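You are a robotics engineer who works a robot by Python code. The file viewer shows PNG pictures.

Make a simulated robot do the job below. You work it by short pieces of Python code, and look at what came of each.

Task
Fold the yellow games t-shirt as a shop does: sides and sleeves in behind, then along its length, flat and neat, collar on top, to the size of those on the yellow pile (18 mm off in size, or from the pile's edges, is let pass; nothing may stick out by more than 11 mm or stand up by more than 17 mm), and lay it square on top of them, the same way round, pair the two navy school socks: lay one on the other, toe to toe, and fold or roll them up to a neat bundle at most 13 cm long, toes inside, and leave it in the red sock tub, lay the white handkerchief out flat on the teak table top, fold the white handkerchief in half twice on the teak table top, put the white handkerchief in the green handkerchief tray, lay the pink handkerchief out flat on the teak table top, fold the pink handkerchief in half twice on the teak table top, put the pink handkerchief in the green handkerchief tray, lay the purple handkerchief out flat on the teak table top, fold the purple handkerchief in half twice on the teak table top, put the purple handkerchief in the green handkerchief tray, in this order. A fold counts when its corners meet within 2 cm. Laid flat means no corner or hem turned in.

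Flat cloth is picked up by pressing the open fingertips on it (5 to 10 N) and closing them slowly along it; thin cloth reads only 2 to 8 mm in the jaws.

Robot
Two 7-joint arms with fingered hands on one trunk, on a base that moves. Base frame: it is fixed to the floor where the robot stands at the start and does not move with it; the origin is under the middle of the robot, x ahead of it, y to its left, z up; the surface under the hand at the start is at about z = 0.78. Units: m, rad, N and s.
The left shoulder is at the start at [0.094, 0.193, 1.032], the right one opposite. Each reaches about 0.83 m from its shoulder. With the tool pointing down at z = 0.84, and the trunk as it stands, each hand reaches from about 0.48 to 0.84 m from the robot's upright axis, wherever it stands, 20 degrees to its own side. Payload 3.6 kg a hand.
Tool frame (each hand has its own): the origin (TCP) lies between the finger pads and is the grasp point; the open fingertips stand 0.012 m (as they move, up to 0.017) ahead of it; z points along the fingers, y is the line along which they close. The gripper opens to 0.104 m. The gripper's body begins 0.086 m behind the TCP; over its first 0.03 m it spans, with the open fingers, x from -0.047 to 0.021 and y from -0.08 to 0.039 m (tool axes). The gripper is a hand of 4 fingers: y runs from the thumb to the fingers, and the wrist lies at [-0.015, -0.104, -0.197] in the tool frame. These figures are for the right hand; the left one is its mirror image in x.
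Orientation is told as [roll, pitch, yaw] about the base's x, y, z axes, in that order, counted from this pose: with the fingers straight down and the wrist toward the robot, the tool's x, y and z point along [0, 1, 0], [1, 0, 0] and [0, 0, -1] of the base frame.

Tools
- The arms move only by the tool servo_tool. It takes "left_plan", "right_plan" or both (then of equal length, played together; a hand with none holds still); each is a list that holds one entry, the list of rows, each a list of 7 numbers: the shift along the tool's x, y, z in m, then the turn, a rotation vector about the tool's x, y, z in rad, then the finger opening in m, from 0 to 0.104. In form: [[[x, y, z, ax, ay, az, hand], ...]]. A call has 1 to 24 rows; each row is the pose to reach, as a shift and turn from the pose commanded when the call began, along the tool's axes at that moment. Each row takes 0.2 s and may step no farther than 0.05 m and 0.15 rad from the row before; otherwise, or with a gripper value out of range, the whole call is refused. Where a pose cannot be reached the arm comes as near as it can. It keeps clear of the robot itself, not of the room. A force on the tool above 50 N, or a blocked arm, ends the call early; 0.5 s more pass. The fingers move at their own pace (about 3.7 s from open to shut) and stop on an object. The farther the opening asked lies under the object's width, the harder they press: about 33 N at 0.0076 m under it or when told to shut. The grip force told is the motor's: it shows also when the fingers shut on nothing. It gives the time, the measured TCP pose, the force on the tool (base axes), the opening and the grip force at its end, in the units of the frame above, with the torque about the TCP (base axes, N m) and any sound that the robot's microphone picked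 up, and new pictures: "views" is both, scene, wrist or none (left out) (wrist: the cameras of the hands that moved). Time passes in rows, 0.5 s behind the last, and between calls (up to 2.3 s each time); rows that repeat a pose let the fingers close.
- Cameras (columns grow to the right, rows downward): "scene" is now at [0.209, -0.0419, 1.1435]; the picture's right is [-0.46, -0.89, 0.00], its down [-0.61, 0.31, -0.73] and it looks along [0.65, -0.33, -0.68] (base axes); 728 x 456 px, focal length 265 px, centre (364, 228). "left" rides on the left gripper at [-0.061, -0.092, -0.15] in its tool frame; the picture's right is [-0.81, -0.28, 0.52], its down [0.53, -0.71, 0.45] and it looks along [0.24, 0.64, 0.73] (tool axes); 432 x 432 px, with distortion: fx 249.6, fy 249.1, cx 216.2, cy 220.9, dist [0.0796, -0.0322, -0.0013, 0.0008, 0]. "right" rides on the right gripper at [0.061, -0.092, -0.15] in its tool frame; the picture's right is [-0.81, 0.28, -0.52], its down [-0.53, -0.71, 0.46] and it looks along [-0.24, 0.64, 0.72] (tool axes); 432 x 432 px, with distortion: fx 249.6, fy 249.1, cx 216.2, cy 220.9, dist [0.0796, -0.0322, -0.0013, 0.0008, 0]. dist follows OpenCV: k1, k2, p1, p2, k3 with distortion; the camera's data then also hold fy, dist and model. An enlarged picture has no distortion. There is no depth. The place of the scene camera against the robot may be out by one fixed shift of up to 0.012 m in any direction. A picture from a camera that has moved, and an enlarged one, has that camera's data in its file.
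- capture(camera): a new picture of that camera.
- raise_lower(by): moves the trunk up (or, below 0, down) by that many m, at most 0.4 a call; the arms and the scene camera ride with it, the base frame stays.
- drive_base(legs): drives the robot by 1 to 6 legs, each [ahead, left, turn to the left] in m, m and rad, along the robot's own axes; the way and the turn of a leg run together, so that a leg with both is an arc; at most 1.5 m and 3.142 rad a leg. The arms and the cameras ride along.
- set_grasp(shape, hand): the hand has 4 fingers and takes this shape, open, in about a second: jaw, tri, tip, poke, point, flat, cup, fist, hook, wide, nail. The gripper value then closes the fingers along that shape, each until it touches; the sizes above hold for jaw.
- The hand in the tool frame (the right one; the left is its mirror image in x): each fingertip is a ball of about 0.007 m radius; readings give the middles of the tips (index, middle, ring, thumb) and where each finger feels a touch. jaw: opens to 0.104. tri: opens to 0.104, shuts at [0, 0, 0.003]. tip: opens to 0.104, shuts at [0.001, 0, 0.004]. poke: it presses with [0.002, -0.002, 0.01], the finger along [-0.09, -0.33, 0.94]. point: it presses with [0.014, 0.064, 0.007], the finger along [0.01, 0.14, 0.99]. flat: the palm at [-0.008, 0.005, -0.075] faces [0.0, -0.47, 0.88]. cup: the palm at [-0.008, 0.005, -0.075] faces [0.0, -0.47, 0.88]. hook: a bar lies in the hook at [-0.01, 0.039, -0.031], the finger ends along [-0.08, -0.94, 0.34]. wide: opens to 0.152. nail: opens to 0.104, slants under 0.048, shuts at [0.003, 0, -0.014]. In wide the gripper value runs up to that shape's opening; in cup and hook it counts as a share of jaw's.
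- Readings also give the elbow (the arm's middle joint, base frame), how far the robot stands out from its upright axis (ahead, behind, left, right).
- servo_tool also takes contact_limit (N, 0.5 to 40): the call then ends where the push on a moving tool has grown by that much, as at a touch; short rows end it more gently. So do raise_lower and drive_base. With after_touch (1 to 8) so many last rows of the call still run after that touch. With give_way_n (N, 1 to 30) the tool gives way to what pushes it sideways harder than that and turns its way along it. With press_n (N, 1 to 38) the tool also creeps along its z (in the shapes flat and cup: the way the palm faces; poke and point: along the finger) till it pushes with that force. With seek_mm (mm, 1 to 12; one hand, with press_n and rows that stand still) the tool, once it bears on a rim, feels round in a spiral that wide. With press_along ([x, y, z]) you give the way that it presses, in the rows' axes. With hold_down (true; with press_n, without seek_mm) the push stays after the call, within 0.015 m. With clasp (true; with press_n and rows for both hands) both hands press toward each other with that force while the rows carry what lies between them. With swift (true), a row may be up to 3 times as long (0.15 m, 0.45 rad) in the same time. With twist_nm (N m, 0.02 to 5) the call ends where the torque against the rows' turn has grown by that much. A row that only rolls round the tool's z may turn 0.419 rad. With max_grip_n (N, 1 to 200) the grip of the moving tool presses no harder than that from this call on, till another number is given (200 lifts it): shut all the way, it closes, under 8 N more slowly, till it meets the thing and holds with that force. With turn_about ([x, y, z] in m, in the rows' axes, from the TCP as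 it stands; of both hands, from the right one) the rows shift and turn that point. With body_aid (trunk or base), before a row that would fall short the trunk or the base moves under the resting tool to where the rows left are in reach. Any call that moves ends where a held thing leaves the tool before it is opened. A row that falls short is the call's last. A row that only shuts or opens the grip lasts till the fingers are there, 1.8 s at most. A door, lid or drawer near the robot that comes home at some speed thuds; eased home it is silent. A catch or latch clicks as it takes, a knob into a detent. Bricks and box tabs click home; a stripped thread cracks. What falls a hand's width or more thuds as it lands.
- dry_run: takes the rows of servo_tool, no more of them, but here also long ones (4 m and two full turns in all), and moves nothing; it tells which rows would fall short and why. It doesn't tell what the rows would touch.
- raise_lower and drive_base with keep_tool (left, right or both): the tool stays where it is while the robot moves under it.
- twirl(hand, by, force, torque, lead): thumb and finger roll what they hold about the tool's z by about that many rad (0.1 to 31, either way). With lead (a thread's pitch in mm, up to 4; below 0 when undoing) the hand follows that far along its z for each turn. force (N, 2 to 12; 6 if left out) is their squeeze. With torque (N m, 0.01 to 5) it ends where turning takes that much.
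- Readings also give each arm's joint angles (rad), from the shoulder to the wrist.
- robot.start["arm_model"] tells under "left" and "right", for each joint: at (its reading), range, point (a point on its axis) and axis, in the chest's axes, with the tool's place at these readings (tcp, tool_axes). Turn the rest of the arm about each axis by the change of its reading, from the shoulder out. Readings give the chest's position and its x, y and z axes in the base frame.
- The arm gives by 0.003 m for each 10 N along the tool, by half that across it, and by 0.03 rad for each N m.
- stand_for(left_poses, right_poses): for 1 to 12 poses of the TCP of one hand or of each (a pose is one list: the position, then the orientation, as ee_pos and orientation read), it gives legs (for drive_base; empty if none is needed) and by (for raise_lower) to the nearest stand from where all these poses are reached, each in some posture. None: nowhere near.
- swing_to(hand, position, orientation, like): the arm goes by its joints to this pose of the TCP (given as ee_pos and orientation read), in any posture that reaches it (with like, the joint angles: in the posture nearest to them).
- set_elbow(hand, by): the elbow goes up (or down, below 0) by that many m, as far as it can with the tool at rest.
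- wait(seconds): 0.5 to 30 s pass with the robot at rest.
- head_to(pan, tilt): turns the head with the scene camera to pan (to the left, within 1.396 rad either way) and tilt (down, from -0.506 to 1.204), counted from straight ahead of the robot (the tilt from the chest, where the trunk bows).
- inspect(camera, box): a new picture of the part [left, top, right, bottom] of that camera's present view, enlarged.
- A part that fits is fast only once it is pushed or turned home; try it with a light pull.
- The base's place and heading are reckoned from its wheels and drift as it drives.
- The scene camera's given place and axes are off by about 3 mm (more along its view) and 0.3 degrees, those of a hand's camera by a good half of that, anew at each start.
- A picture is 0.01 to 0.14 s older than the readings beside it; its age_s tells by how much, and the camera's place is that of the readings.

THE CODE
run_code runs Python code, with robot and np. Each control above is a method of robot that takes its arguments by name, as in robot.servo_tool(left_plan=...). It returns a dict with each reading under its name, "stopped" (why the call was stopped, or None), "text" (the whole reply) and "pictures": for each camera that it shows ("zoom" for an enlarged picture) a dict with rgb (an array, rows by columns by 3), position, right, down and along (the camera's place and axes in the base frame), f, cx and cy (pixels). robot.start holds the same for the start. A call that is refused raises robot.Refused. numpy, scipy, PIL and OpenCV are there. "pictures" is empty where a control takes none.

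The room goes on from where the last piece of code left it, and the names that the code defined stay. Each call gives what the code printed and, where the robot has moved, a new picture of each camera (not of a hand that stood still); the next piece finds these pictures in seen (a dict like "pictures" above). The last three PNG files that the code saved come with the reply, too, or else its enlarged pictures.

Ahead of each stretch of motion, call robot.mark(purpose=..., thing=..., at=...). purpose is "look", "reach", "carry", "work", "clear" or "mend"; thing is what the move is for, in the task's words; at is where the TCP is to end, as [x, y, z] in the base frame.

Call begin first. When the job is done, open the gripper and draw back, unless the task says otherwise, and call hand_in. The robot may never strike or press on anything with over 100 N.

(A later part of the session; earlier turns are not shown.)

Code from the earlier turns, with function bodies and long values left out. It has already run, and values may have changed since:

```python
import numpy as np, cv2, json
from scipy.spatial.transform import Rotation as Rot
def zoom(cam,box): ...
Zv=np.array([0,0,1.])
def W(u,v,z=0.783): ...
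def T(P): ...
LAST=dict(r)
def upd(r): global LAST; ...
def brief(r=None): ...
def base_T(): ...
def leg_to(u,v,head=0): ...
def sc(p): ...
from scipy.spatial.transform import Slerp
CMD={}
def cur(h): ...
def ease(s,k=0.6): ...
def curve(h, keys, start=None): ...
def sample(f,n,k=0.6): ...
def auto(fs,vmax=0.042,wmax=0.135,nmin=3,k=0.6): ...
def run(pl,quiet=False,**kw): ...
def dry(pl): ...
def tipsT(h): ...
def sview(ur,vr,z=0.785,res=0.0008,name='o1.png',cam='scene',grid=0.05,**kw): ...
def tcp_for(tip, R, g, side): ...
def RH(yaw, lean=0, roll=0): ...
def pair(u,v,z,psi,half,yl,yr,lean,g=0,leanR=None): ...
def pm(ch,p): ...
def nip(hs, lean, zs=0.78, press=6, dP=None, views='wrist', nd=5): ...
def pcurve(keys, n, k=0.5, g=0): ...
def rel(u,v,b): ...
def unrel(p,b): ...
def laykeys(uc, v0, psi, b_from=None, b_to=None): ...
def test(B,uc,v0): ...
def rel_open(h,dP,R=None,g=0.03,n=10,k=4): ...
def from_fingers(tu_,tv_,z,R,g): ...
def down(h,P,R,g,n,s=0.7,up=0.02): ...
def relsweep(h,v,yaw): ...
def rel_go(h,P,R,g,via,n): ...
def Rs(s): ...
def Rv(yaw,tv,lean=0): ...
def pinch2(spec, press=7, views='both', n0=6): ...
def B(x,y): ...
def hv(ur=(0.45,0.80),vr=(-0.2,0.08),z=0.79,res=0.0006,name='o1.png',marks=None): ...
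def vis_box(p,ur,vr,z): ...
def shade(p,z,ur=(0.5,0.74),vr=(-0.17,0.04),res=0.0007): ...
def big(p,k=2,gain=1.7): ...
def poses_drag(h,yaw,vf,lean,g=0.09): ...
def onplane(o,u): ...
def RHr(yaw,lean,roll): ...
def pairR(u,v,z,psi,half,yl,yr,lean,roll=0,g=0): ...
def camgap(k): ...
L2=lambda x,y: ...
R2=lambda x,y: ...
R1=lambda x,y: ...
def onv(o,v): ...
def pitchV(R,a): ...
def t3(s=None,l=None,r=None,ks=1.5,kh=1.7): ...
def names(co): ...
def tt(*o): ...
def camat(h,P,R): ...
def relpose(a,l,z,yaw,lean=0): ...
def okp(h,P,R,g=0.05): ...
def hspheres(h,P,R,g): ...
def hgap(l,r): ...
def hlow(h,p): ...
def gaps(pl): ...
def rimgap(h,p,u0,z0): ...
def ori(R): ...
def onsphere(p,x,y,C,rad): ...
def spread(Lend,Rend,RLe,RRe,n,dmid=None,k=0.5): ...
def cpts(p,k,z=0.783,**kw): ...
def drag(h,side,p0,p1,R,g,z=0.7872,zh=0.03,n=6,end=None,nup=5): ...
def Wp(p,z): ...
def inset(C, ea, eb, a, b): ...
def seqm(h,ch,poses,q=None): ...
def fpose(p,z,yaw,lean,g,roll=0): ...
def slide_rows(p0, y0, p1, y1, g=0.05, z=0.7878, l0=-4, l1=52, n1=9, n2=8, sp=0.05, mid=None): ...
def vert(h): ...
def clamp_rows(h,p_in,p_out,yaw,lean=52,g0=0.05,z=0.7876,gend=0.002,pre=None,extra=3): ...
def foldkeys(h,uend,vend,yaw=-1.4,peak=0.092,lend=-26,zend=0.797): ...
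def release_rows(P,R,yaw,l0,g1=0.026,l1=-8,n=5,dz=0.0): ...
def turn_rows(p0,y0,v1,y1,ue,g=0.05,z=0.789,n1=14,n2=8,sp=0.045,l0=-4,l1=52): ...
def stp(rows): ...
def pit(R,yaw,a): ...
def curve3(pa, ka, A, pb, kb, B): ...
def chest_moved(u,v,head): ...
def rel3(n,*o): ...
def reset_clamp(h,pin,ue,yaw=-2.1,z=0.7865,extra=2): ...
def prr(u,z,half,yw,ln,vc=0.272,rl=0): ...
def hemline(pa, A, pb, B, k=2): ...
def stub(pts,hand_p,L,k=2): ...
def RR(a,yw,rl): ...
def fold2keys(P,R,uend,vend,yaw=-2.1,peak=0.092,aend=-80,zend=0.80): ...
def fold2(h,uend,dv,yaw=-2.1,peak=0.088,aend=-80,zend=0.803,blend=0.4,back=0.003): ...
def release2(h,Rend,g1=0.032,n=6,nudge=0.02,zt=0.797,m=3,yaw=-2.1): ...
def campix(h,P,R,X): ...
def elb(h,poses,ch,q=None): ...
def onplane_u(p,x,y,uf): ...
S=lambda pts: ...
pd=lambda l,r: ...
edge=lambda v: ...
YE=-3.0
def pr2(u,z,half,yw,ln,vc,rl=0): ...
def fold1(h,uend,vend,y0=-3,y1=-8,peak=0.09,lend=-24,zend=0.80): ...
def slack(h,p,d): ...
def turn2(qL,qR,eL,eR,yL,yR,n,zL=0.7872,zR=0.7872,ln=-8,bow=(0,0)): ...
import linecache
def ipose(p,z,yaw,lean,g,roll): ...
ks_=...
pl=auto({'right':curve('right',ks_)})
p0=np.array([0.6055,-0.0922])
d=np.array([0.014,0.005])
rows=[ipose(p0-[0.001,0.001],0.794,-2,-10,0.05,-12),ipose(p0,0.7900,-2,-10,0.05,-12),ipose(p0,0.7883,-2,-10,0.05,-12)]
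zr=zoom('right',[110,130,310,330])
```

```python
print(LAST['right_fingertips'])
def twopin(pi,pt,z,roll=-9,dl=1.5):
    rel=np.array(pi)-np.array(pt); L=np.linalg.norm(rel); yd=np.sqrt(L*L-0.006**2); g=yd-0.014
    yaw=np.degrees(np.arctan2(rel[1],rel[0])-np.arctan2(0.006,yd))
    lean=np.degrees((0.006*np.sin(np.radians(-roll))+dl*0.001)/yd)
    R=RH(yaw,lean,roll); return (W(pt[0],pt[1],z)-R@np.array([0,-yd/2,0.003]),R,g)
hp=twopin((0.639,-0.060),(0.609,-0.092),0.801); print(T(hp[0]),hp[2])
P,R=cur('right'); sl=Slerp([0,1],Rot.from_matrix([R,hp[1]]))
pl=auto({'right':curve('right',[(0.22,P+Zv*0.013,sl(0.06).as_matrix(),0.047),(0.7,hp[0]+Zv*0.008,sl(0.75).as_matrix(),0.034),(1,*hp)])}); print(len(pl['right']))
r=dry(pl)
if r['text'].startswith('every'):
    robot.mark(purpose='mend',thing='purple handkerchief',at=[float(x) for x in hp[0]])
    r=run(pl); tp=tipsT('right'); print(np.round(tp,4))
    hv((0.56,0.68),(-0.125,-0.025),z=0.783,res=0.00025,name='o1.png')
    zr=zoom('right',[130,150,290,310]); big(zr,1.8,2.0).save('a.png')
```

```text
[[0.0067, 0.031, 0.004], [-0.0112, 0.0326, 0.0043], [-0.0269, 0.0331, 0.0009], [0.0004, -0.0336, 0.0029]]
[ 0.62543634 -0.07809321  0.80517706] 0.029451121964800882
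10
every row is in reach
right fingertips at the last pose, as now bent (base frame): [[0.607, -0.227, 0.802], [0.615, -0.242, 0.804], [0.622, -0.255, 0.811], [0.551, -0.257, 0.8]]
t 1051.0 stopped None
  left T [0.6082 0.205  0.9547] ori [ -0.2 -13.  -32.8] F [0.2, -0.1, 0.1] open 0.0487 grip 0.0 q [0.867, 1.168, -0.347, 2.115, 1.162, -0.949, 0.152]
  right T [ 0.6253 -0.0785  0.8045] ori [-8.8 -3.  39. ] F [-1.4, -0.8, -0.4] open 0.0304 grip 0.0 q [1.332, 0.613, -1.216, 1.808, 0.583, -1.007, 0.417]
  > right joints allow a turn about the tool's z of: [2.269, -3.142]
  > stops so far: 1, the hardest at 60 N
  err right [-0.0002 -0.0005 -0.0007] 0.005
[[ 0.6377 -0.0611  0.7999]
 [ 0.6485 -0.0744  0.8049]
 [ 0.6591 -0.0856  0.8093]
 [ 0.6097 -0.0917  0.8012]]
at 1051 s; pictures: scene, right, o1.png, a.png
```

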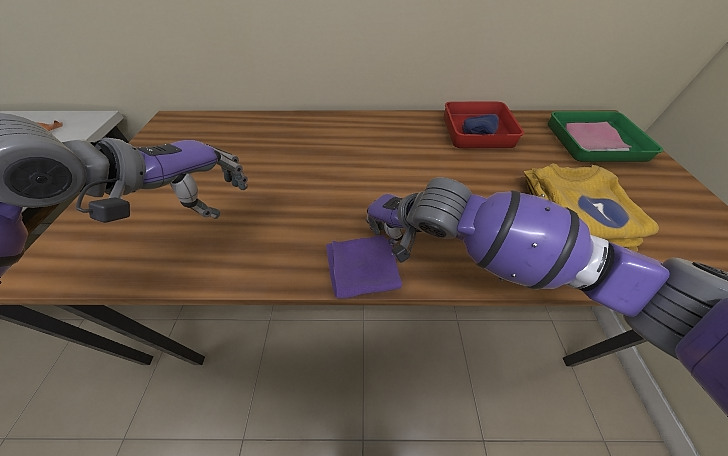

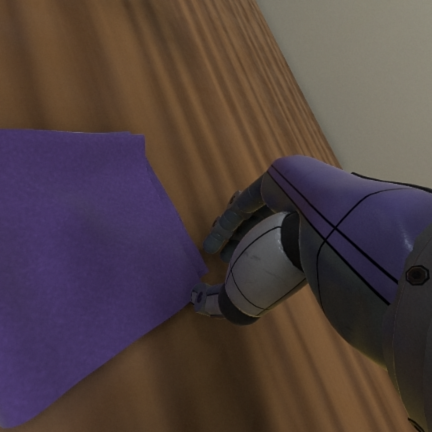

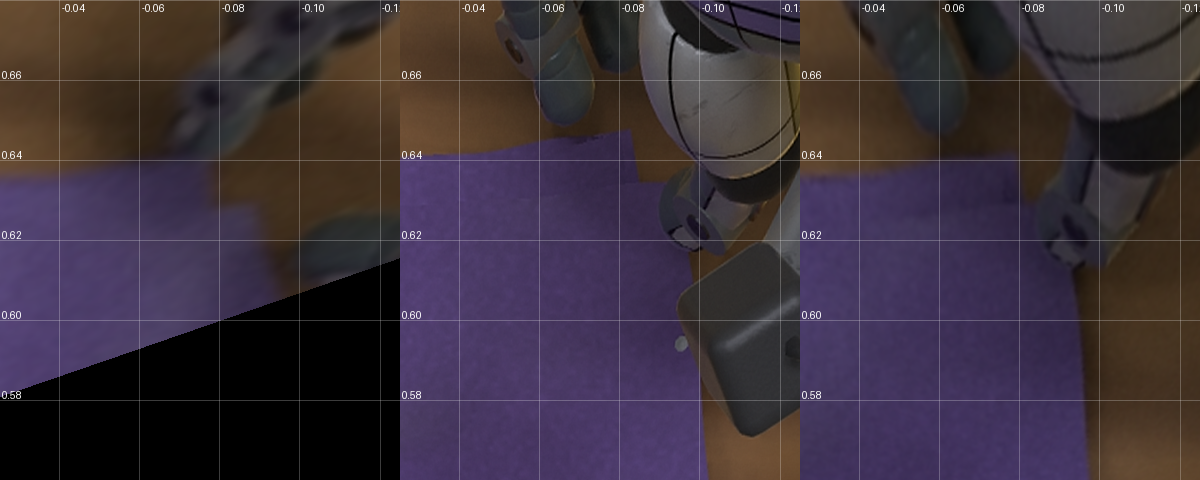

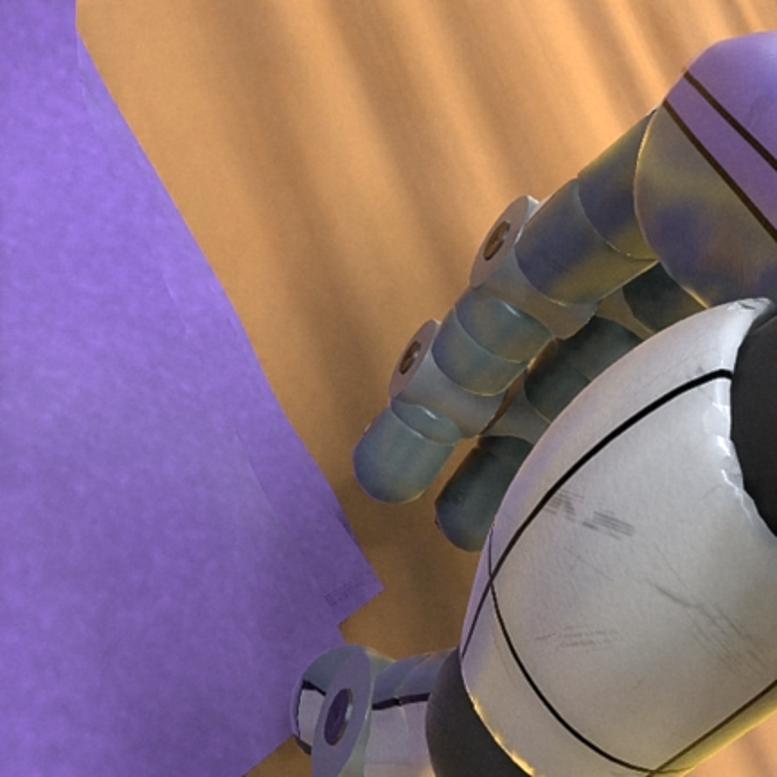

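```python
pi0=np.array([0.640,-0.0595]); pt0=np.array([0.6105,-0.0925]); rel=np.array([0.0105,0.0085])
rows=[twopin(pi0,pt0,z,dl=0.6) for z in (0.795,0.790,0.7876,0.7870)]
g0=CMD['right']; rows=[(P,R,g0) for P,R,g in rows]
for k in (0.28,0.52,0.76,1,1): rows.append(twopin(pi0-rel*k*0.4,pt0+rel*k*0.6,0.7870,dl=0.6))
print([round(p[2],4) for p in rows])
robot.mark(purpose='mend',thing='purple handkerchief',at=[float(x) for x in rows[-1][0]])
r=run({'right':rows}); tp=tipsT('right'); print(np.round(tp,4))
hv((0.48,0.68),(-0.125,0.075),z=0.783,res=0.00045,name='o1.png')
zr=zoom('right',[130,150,290,310]); big(zr,1.8,2.0).save('a.png')
```

```text
[0.0295, 0.0295, 0.0295, 0.0295, np.float64(0.0261), np.float64(0.0229), np.float64(0.0196), np.float64(0.0164), np.float64(0.0164)]
t 1053.3 stopped None
  left T [0.6081 0.2051 0.9548] ori [ -0.1 -13.  -32.8] F [0.2, -0.1, 0.3] open 0.0487 grip 0.0 q [0.867, 1.168, -0.347, 2.115, 1.162, -0.949, 0.152]
  right T [ 0.6283 -0.0768  0.7921] ori [-8.8 -3.  41. ] F [-0.6, -0.3, 2.2] open 0.01 grip 2.8 q [1.325, 0.604, -1.227, 1.763, 0.597, -0.955, 0.368]
  > right joints allow a turn about the tool's z of: [2.443, -2.967]
  > stops so far: 1, the hardest at 60 N
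  err right [0.0005 0.0004 0.0014] 0.004
[[ 0.6334 -0.0648  0.7887]
 [ 0.6444 -0.0777  0.7914]
 [ 0.6522 -0.0913  0.796 ]
 [ 0.6251 -0.0798  0.7906]]
at 1053 s; pictures: scene, right, o1.png, a.png
```

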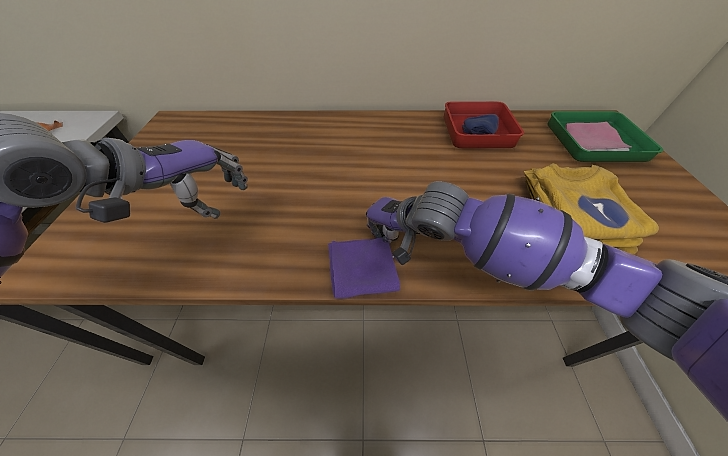

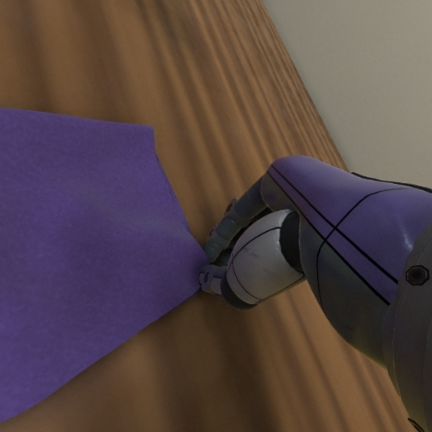

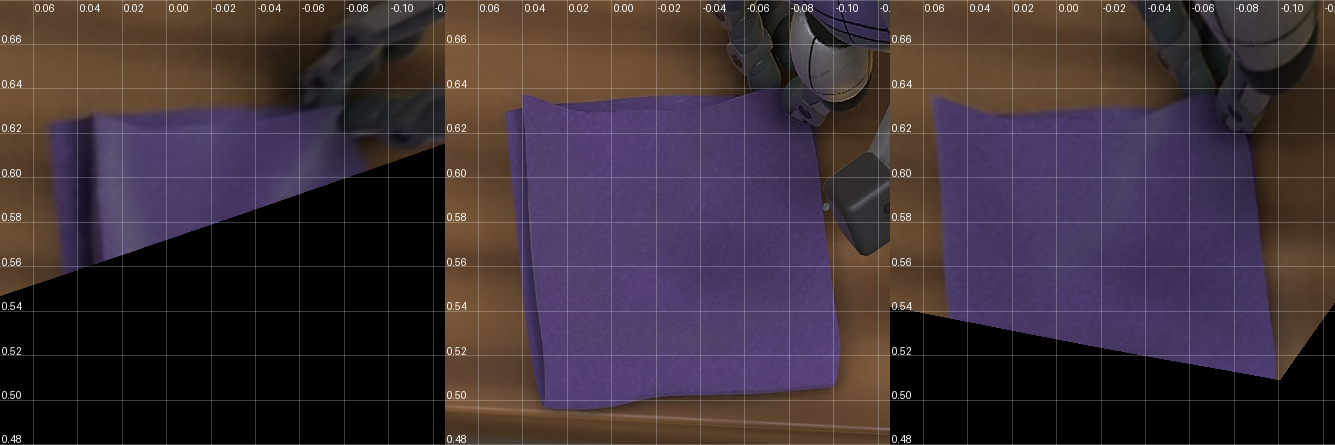

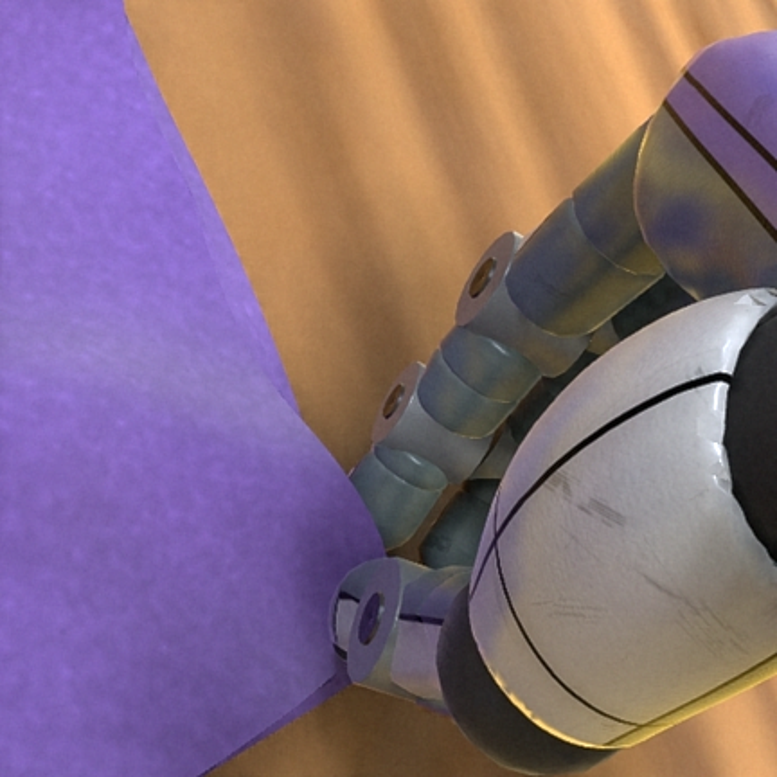

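```python
P,R=cur('right'); th=W(*tipsT('right')[3]); fw=R[:,1].copy(); fw[2]=0
rows=[(tcp_for(th+Zv*dz+fw*df,R,g,-1),R,g) for dz,df,g in((0.002,0.0005,0.015),(0.005,0.001,0.021),(0.010,0.001,0.027),(0.019,0.0,0.032),(0.028,-0.002,0.035))]
robot.mark(purpose='mend',thing='purple handkerchief',at=[float(x) for x in rows[-1][0]])
r=run({'right':rows}); tp=tipsT('right'); print(np.round(tp,4))
hv((0.48,0.68),(-0.125,0.075),z=0.783,res=0.00045,name='o1.png')
zr=zoom('right',[130,190,260,320]); big(zr,1.8,2.0).save('a.png')
```

```text
t 1054.9 stopped None
  left T [0.6082 0.205  0.9548] ori [ -0.2 -13.  -32.8] F [0.1, 0.0, 0.2] open 0.0487 grip 0.1 q [0.867, 1.168, -0.347, 2.115, 1.162, -0.949, 0.152]
  right T [ 0.6414 -0.0652  0.8221] ori [-8.8 -3.  41. ] F [-1.3, -0.7, -0.6] open 0.0346 grip 0.0 q [1.386, 0.565, -1.206, 1.758, 0.649, -1.021, 0.354]
  > right joints allow a turn about the tool's z of: [2.269, -2.269]
  > stops so far: 1, the hardest at 60 N
  err right [-0.0002 -0.0004 -0.0012] 0.0
[[ 0.6564 -0.0456  0.8187]
 [ 0.6673 -0.0585  0.8212]
 [ 0.6775 -0.0692  0.8274]
 [ 0.6233 -0.0818  0.8183]]
at 1055 s; pictures: scene, right, o1.png, a.png
```

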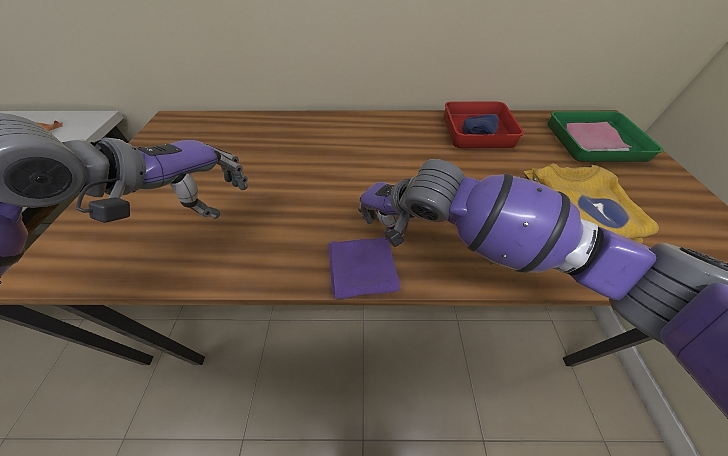

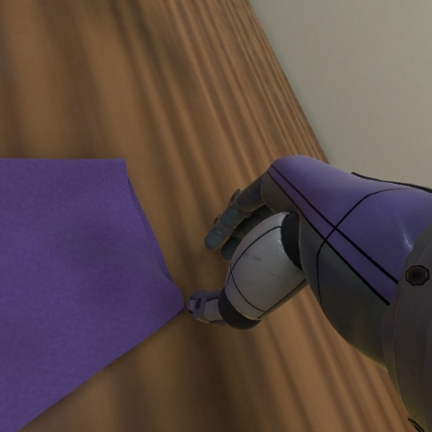

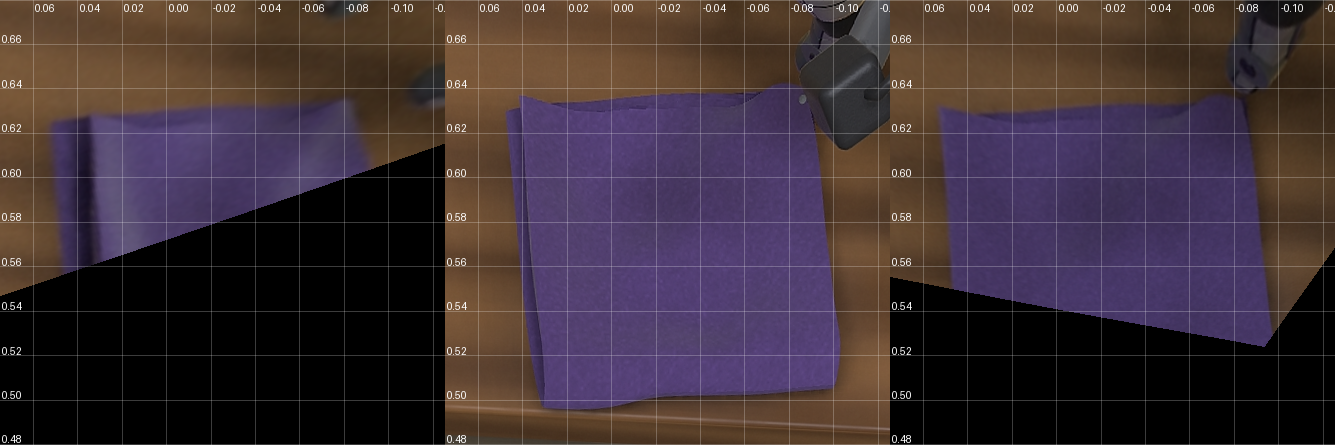

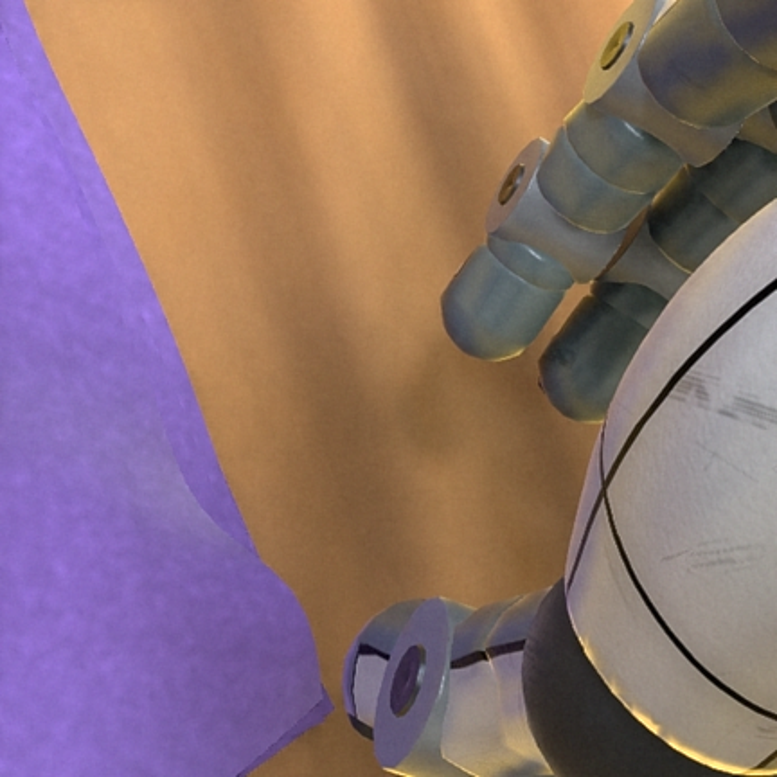

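```python
c,_=campix('left',*cur('left'),W(0.63,-0.065,0.787)); print(c)
zl=zoom('left',[int(c[0]-36),int(c[1]-36),int(c[0]+36),int(c[1]+36)]); big(zl,1.6,2.0).save('a.png')
zr=zoom('right',[130,255,202,327]); big(zr,1.6,2.2).save('b.png')
zs=sc(zoom('scene',[362,226,402,256])); big(zs,1.2,1.8).save('c.png')
```

```text
[390. 170.]
at 1055 s; pictures: a.png, b.png, c.png
```

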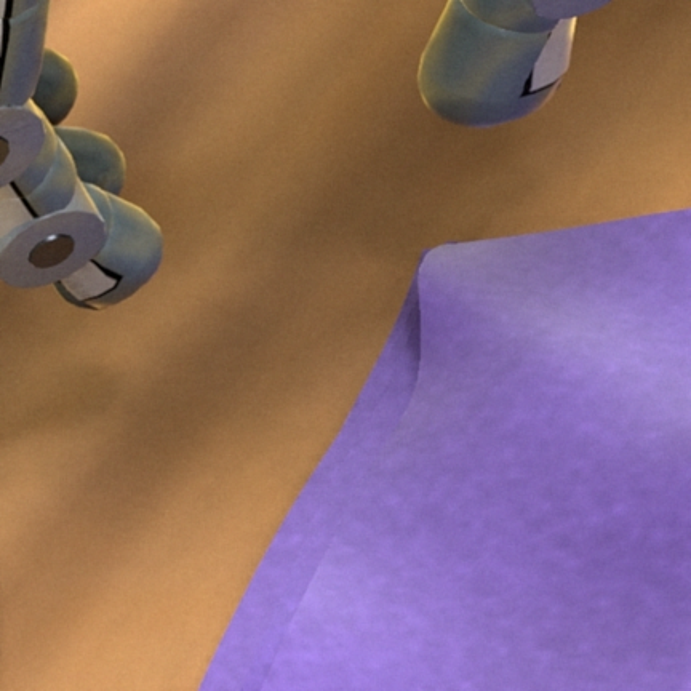

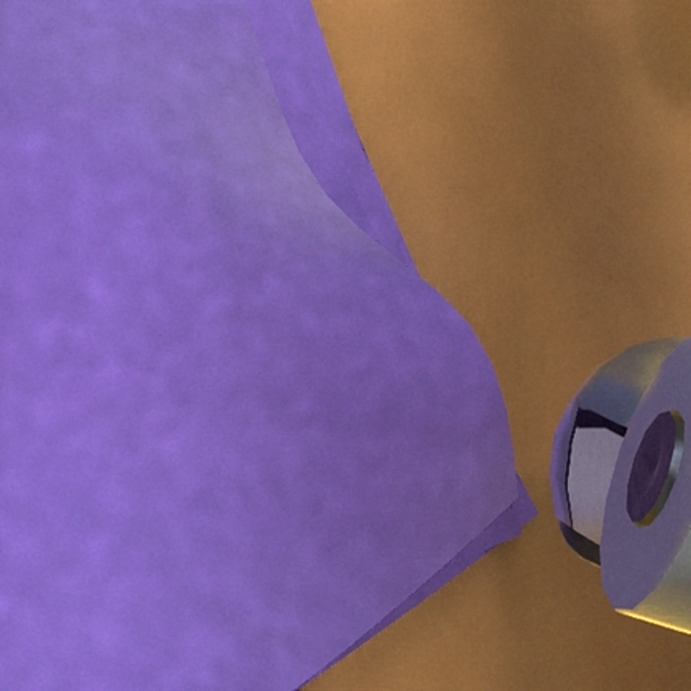

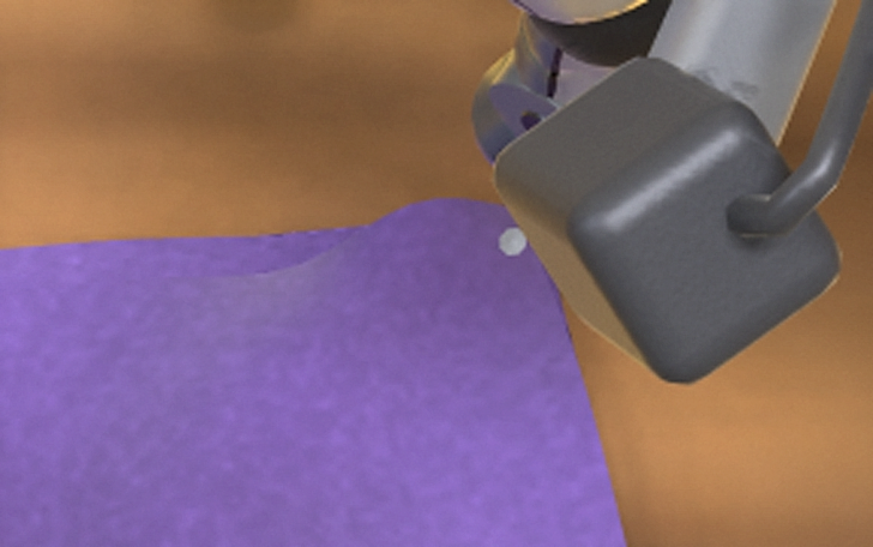

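```python
pp=np.array([0.533,-0.029])
ks_=[(0.35,*fpose((0.60,-0.04),0.832,24,2,0.042,-5)),(0.72,*fpose((0.541,-0.030),0.822,8,14,0.05,-1)),(0.88,*fpose(pp,0.803,4,21,0.05)),(1,*fpose(pp,0.7885,3,24,0.05))]
pre=auto({'right':curve('right',ks_)})['right']
pe=np.array([edge(-0.028)+0.008,-0.028]); rows=list(pre)
for i in range(1,8):
    k=ease(i/7,0.5); rows.append(fpose(pp+(pe-pp)*k,0.788,3+(YE-3)*k,24+28*k,0.05))
print(len(rows),stp(rows)); print([np.round(T(P+R@np.array([0,-(g+0.014)/2,0.0035]))[[0,2]],3).tolist() for P,R,g in rows],edge(-0.028))
r=dry({'right':rows})
```

```text
17 (np.float64(0.02829771242937873), np.float64(0.12473512938090019))
[[0.611, 0.821], [0.593, 0.825], [0.571, 0.829], [0.545, 0.83], [0.516, 0.824], [0.49, 0.814], [0.477, 0.802], [0.473, 0.783], [0.474, 0.77], [0.475, 0.762], [0.472, 0.759], [0.47, 0.755], [0.466, 0.751], [0.463, 0.746], [0.461, 0.742], [0.459, 0.739], [0.458, 0.738]] 0.489516
every row is in reach
right fingertips at the last pose, as now bent (base frame): [[0.469, -0.154, 0.781], [0.463, -0.17, 0.781], [0.456, -0.185, 0.784], [0.437, -0.15, 0.743]]
at 1055 s; pictures: scene
```

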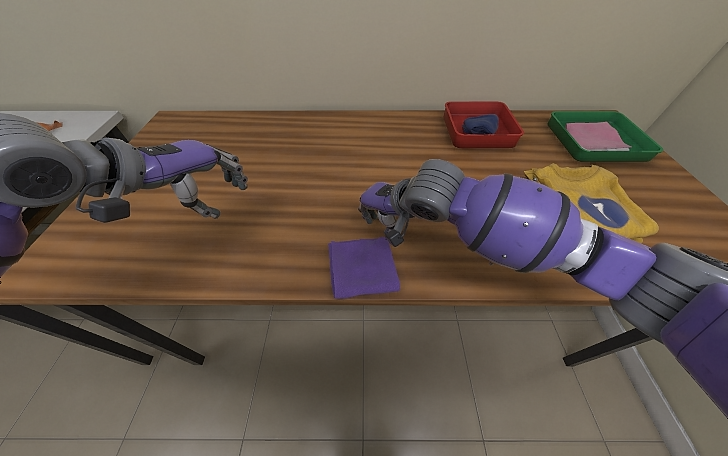

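```python
robot.mark(purpose='reach',thing='purple handkerchief',at=[float(x) for x in rows[-1][0]])
r=run({'right':rows}); print(np.round(tipsT('right'),4))
zr=zoom('right',[110,170,290,350]); big(zr,1.8,2.2).save('a.png')
zs=sview((0.42,0.68),(-0.14,0.08),z=0.785,res=0.0004,grid=0.02)
```

```text
t 1058.7 stopped None
  left T [0.6082 0.205  0.9547] ori [ -0.2 -13.  -32.8] F [0.2, -0.1, 0.3] open 0.0487 grip 0.0 q [0.867, 1.168, -0.347, 2.115, 1.162, -0.949, 0.152]
  right T [ 0.4752 -0.0273  0.7652] ori [ -0.5 -52.4  -2.5] F [-0.6, -1.3, 1.5] open 0.0505 grip 0.1 q [0.73, 0.407, -1.576, 1.785, -1.319, -1.532, 1.754]
  > right joints allow a turn about the tool's z of: [2.094, -3.665]
  > stops so far: 1, the hardest at 60 N
  err right [ 0.0002 -0.0005  0.0003] 0.009
[[ 0.4985 -0.0218  0.7885]
 [ 0.4972 -0.0391  0.7876]
 [ 0.4949 -0.0561  0.7909]
 [ 0.4573 -0.0268  0.7363]]
at 1059 s; pictures: scene, right, a.png, o1.png
```

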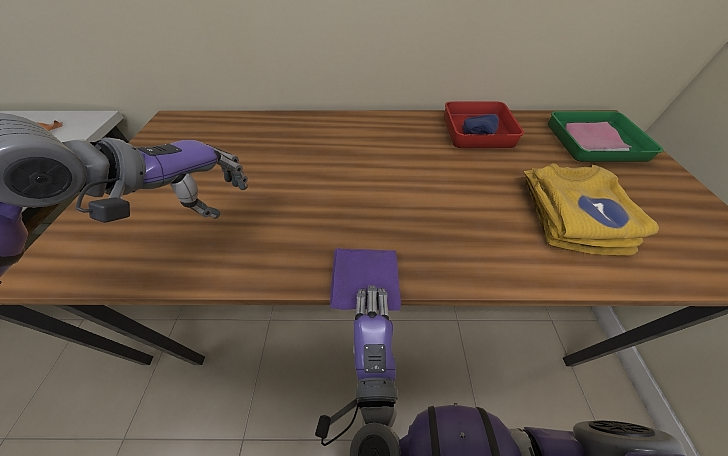

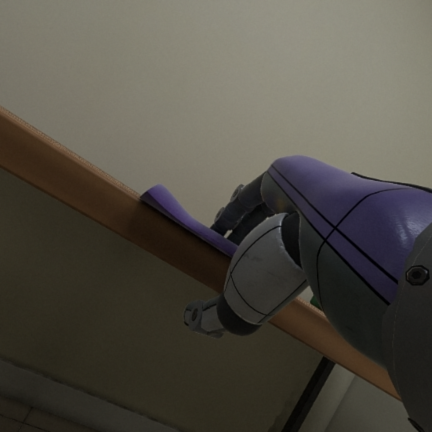

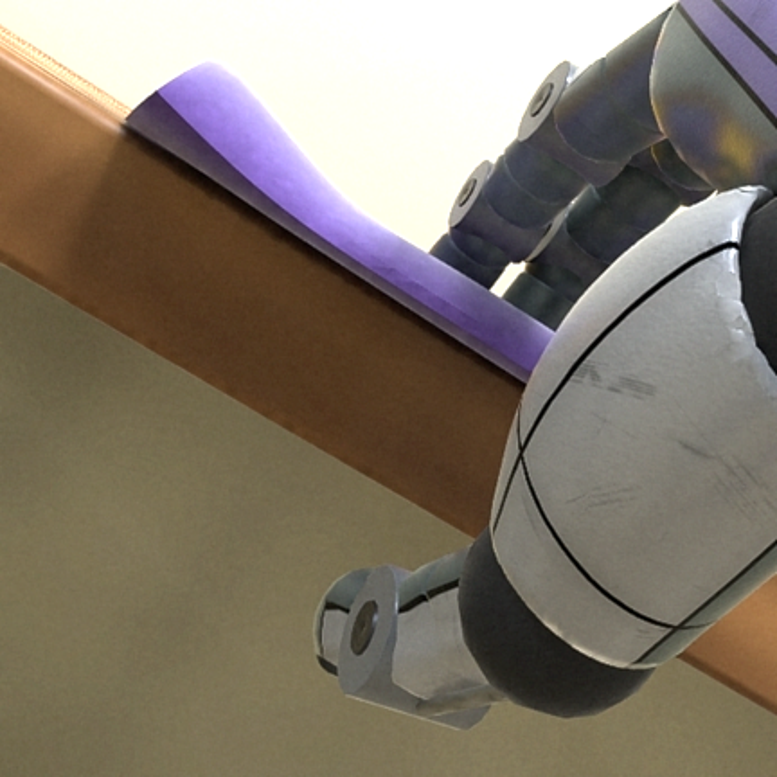

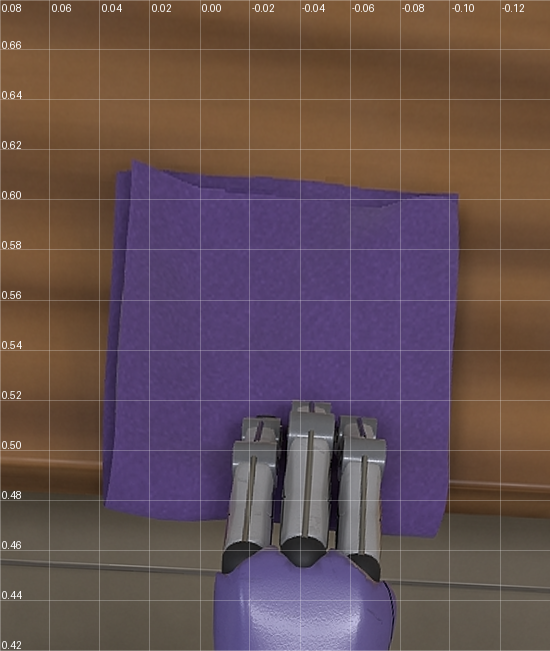

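```python
v=-0.028
rows=clamp_rows('right',(edge(v)+0.008,v),(edge(v)-0.002,v),YE,z=0.7878,extra=3)
robot.mark(purpose='reach',thing='purple handkerchief',at=[float(x) for x in rows[-1][0]])
r=run({'right':rows}); print(np.round(tipsT('right'),4)); print(LAST['right_fingertips'])
zr=zoom('right',[110,170,290,350]); big(zr,1.8,2.2).save('a.png')
zs=sview((0.42,0.68),(-0.14,0.08),z=0.785,res=0.0004,grid=0.02)
```

```text
t 1061.6 stopped None
  left T [0.6078 0.2049 0.9549] ori [ -0.1 -13.  -32.8] F [0.2, 0.0, 0.2] open 0.0487 grip 0.1 q [0.866, 1.168, -0.347, 2.114, 1.161, -0.948, 0.152]
  right T [ 0.4809 -0.0275  0.7895] ori [  0.1 -52.4  -3. ] F [-0.3, -2.7, 13.4] open 0.0 grip 33.2 q [0.757, 0.422, -1.573, 1.871, -1.288, -1.545, 1.689]
  > right joints allow a turn about the tool's z of: [2.094, -3.665]
  > stops so far: 1, the hardest at 60 N
  err right [0.0011 0.0001 0.0058] 0.008
[[ 0.4888 -0.0214  0.7921]
 [ 0.4885 -0.0363  0.7914]
 [ 0.482  -0.0558  0.791 ]
 [ 0.479  -0.0267  0.781 ]]
[[0.0065, 0.0067, 0.0044], [-0.0084, 0.0064, 0.0052], [-0.0282, 0.0028, 0.0011], [0.0007, -0.0079, 0.0036]]
at 1062 s; pictures: scene, right, a.png, o1.png
```

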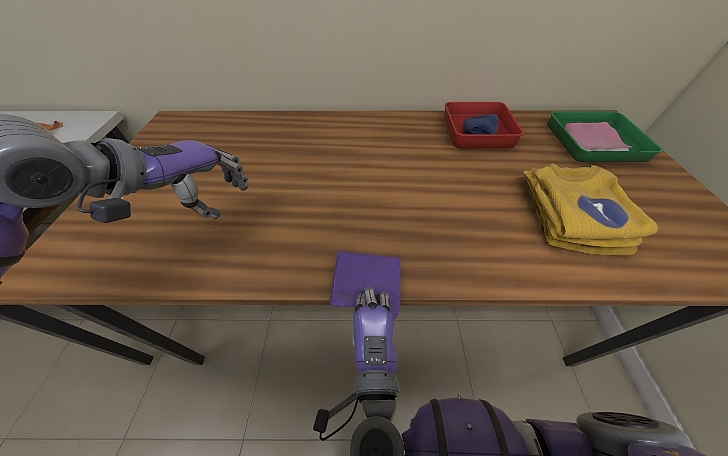

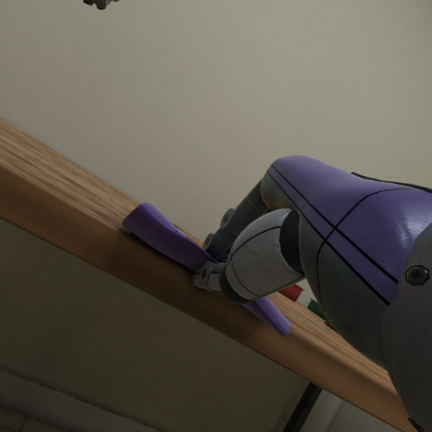

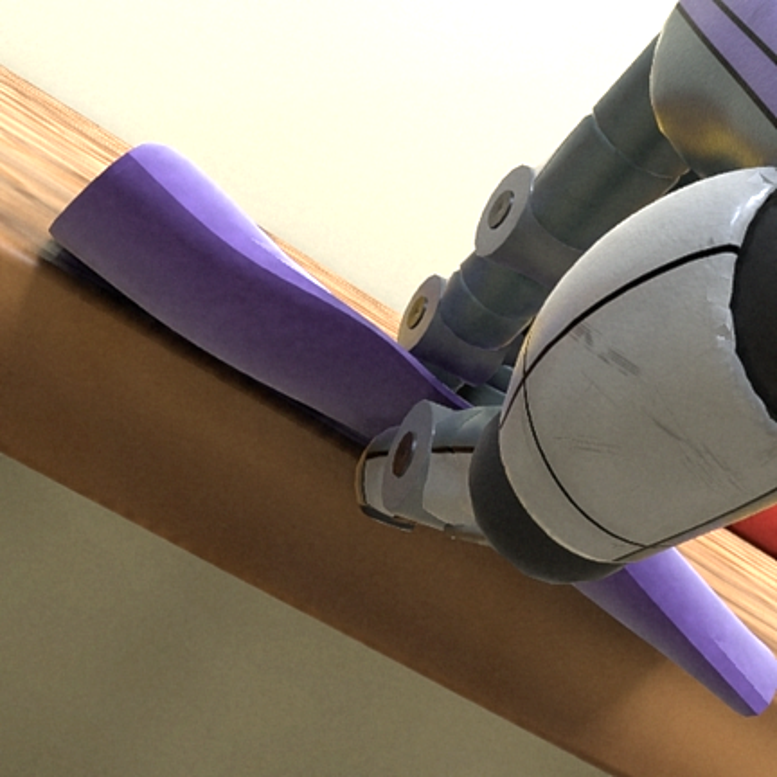

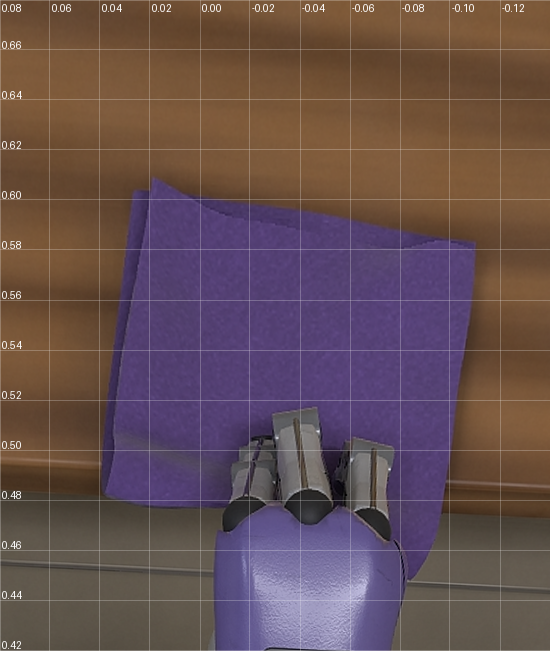

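```python
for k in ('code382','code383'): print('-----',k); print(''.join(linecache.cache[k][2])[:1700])
print(base_T(),LAST['stands out'],T(LAST['right_elbow']),T(LAST['left_elbow']))
```

```text
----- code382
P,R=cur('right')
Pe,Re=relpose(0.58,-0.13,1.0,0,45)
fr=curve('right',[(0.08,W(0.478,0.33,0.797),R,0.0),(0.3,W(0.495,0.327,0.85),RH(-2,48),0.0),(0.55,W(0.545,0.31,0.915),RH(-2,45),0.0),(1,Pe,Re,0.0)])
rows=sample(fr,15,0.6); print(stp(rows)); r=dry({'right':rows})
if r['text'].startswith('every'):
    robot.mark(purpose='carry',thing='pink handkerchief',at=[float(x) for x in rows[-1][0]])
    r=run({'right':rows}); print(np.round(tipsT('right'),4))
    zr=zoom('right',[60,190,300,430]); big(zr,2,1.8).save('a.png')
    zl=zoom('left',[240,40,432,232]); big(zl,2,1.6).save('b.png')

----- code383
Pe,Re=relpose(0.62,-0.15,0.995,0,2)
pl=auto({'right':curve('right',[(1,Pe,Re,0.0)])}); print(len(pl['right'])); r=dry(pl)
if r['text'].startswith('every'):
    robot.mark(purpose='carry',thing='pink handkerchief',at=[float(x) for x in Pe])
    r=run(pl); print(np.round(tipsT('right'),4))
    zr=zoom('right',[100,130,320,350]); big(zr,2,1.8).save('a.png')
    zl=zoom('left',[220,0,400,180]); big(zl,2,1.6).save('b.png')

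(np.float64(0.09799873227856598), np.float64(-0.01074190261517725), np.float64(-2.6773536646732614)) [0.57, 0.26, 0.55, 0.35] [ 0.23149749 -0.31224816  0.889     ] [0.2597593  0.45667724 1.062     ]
at 1062 s; pictures: none, as the robot has not moved
```

```python
P,R=cur('right')
Pe,Re=relpose(0.54,-0.29,1.03,-16,2)
fr=curve('right',[(0.06,W(0.478,-0.028,0.797),R,0.0),(0.21,W(0.495,-0.031,0.85),RH(-3,48),0.0),(0.40,W(0.545,-0.05,0.92),RH(-4,42),0.0),(0.7,W(0.605,-0.17,0.995),RH(-10,20),0.0),(1,Pe,Re,0.0)])
rows=sample(fr,22,0.6); print(stp(rows)); r=dry({'right':rows})
if r['text'].startswith('every'):
    robot.mark(purpose='carry',thing='purple handkerchief',at=[float(x) for x in rows[-1][0]])
    r=run({'right':rows}); print(np.round(tipsT('right'),4),LAST['stands out'],T(LAST['right_elbow']))
    zr=zoom('right',[80,130,320,370]); big(zr,2,1.8).save('a.png')
    c,_=campix('left',*cur('left'),cur('right')[0]-Zv*0.05); print(c)
    if 40<c[0]<392 and 40<c[1]<392: zl=zoom('left',[int(c[0]-40),int(c[1]-40),int(c[0]+40),int(c[1]+40)]); big(zl,1.6,1.6).save('b.png')
```

```text
(np.float64(0.03368777250899032), np.float64(0.08072732215778257))
every row is in reach
right fingertips at the last pose, as now bent (base frame): [[0.524, -0.481, 1.019], [0.515, -0.492, 1.02], [0.5, -0.506, 1.024], [0.509, -0.477, 1.021]]
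t 1066.6 stopped None
  left T [0.6081 0.2048 0.9548] ori [ -0.1 -13.  -32.8] F [0.2, 0.1, 0.2] open 0.0487 grip 0.0 q [0.867, 1.169, -0.346, 2.115, 1.162, -0.949, 0.152]
  right T [ 0.6256 -0.3269  1.0237] ori [ -0.1  -1.3 -18.5] F [-1.3, -0.7, -0.4] open 0.0 grip 33.2 q [1.297, 0.789, -0.365, 1.981, 0.66, -1.847, 0.735]
  > right joints allow a turn about the tool's z of: [2.443, -3.316]
  > stops so far: 1, the hardest at 60 N
  err right [ 0.0017 -0.0013 -0.0063] 0.012
[[ 0.6339 -0.3223  1.018 ]
 [ 0.6264 -0.3387  1.0188]
 [ 0.6136 -0.3516  1.0258]
 [ 0.6185 -0.3226  1.0207]] [0.59, 0.26, 0.55, 0.48] [ 0.32859343 -0.42945472  1.037     ]
[462. -94.]
at 1067 s; pictures: scene, right, a.png
```

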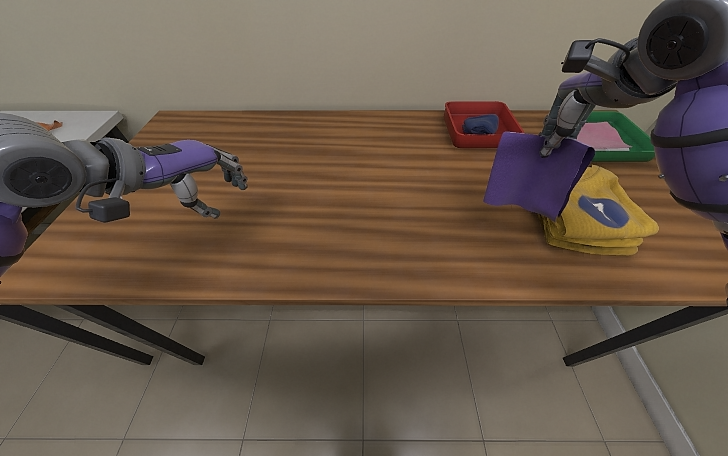

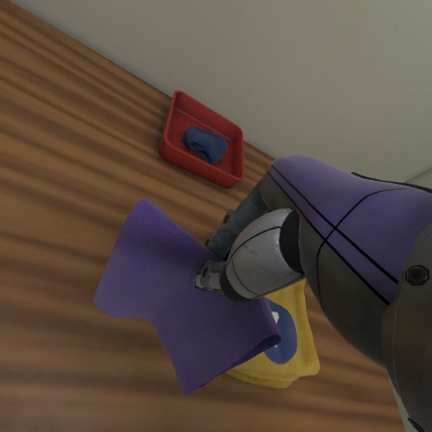

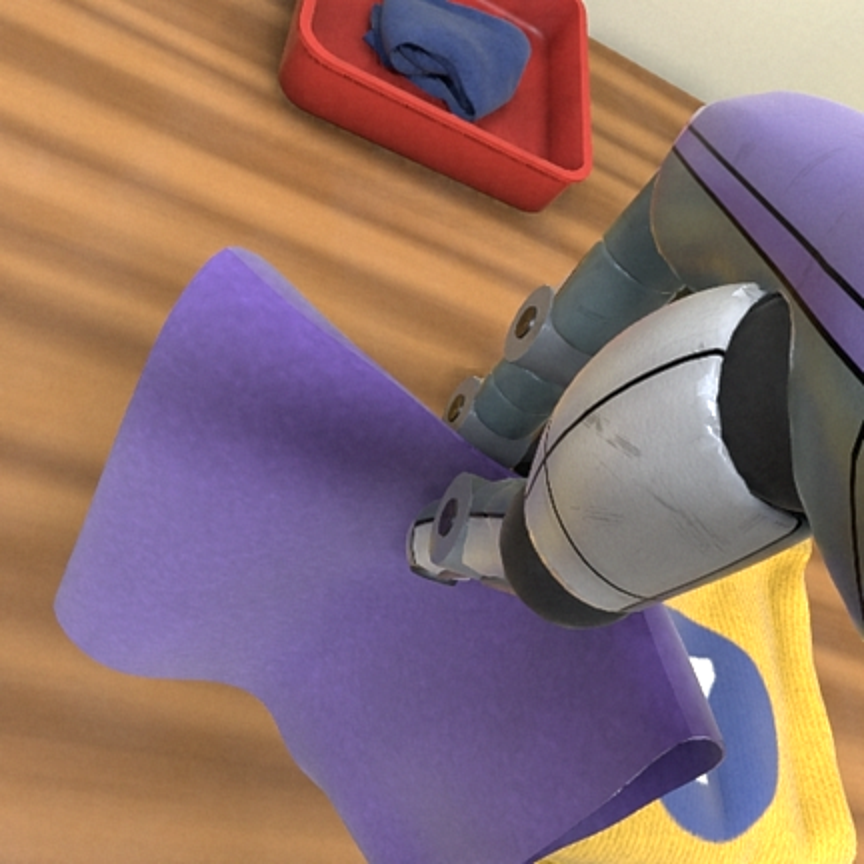

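```python
robot.mark(purpose='carry',thing='purple handkerchief',at=[float(x) for x in W(0.82,-0.70,1.025)])
r=upd(robot.drive_base(legs=[leg_to(0.225,-0.585,16)])); brief(r); print(base_T(),T(LAST['right_elbow']))
zs=sview((0.82,1.16),(-0.94,-0.58),z=0.82,res=0.0005,grid=0.02,name='o1.png')
zs=sc(zoom('scene',[460,120,620,230])); big(zs,1.6,1.3).save('a.png')
zr=zoom('right',[60,170,300,410]); big(zr,2,1.6).save('b.png')
```

```text
t 1072.7 stopped None
  left T [ 0.6357 -0.1982  0.9546] ori [ -0.2 -13.  -14. ] F [0.4, -0.1, 0.3] open 0.0487 grip 0.0 q [0.867, 1.168, -0.346, 2.115, 1.162, -0.949, 0.152]
  right T [ 0.8231 -0.6958  1.0236] ori [-0.2 -1.4  0.3] F [-0.9, -1.0, -0.5] open 0.0 grip 33.0 q [1.295, 0.789, -0.367, 1.984, 0.656, -1.847, 0.735]
  > stops so far: 1, the hardest at 60 N
(np.float64(0.21625766761253168), np.float64(-0.5707697181865798), np.float64(16.11566201561774)) [ 0.57527415 -0.88904761  1.037     ]
at 1073 s; pictures: scene, right, left, o1.png, a.png, b.png
```

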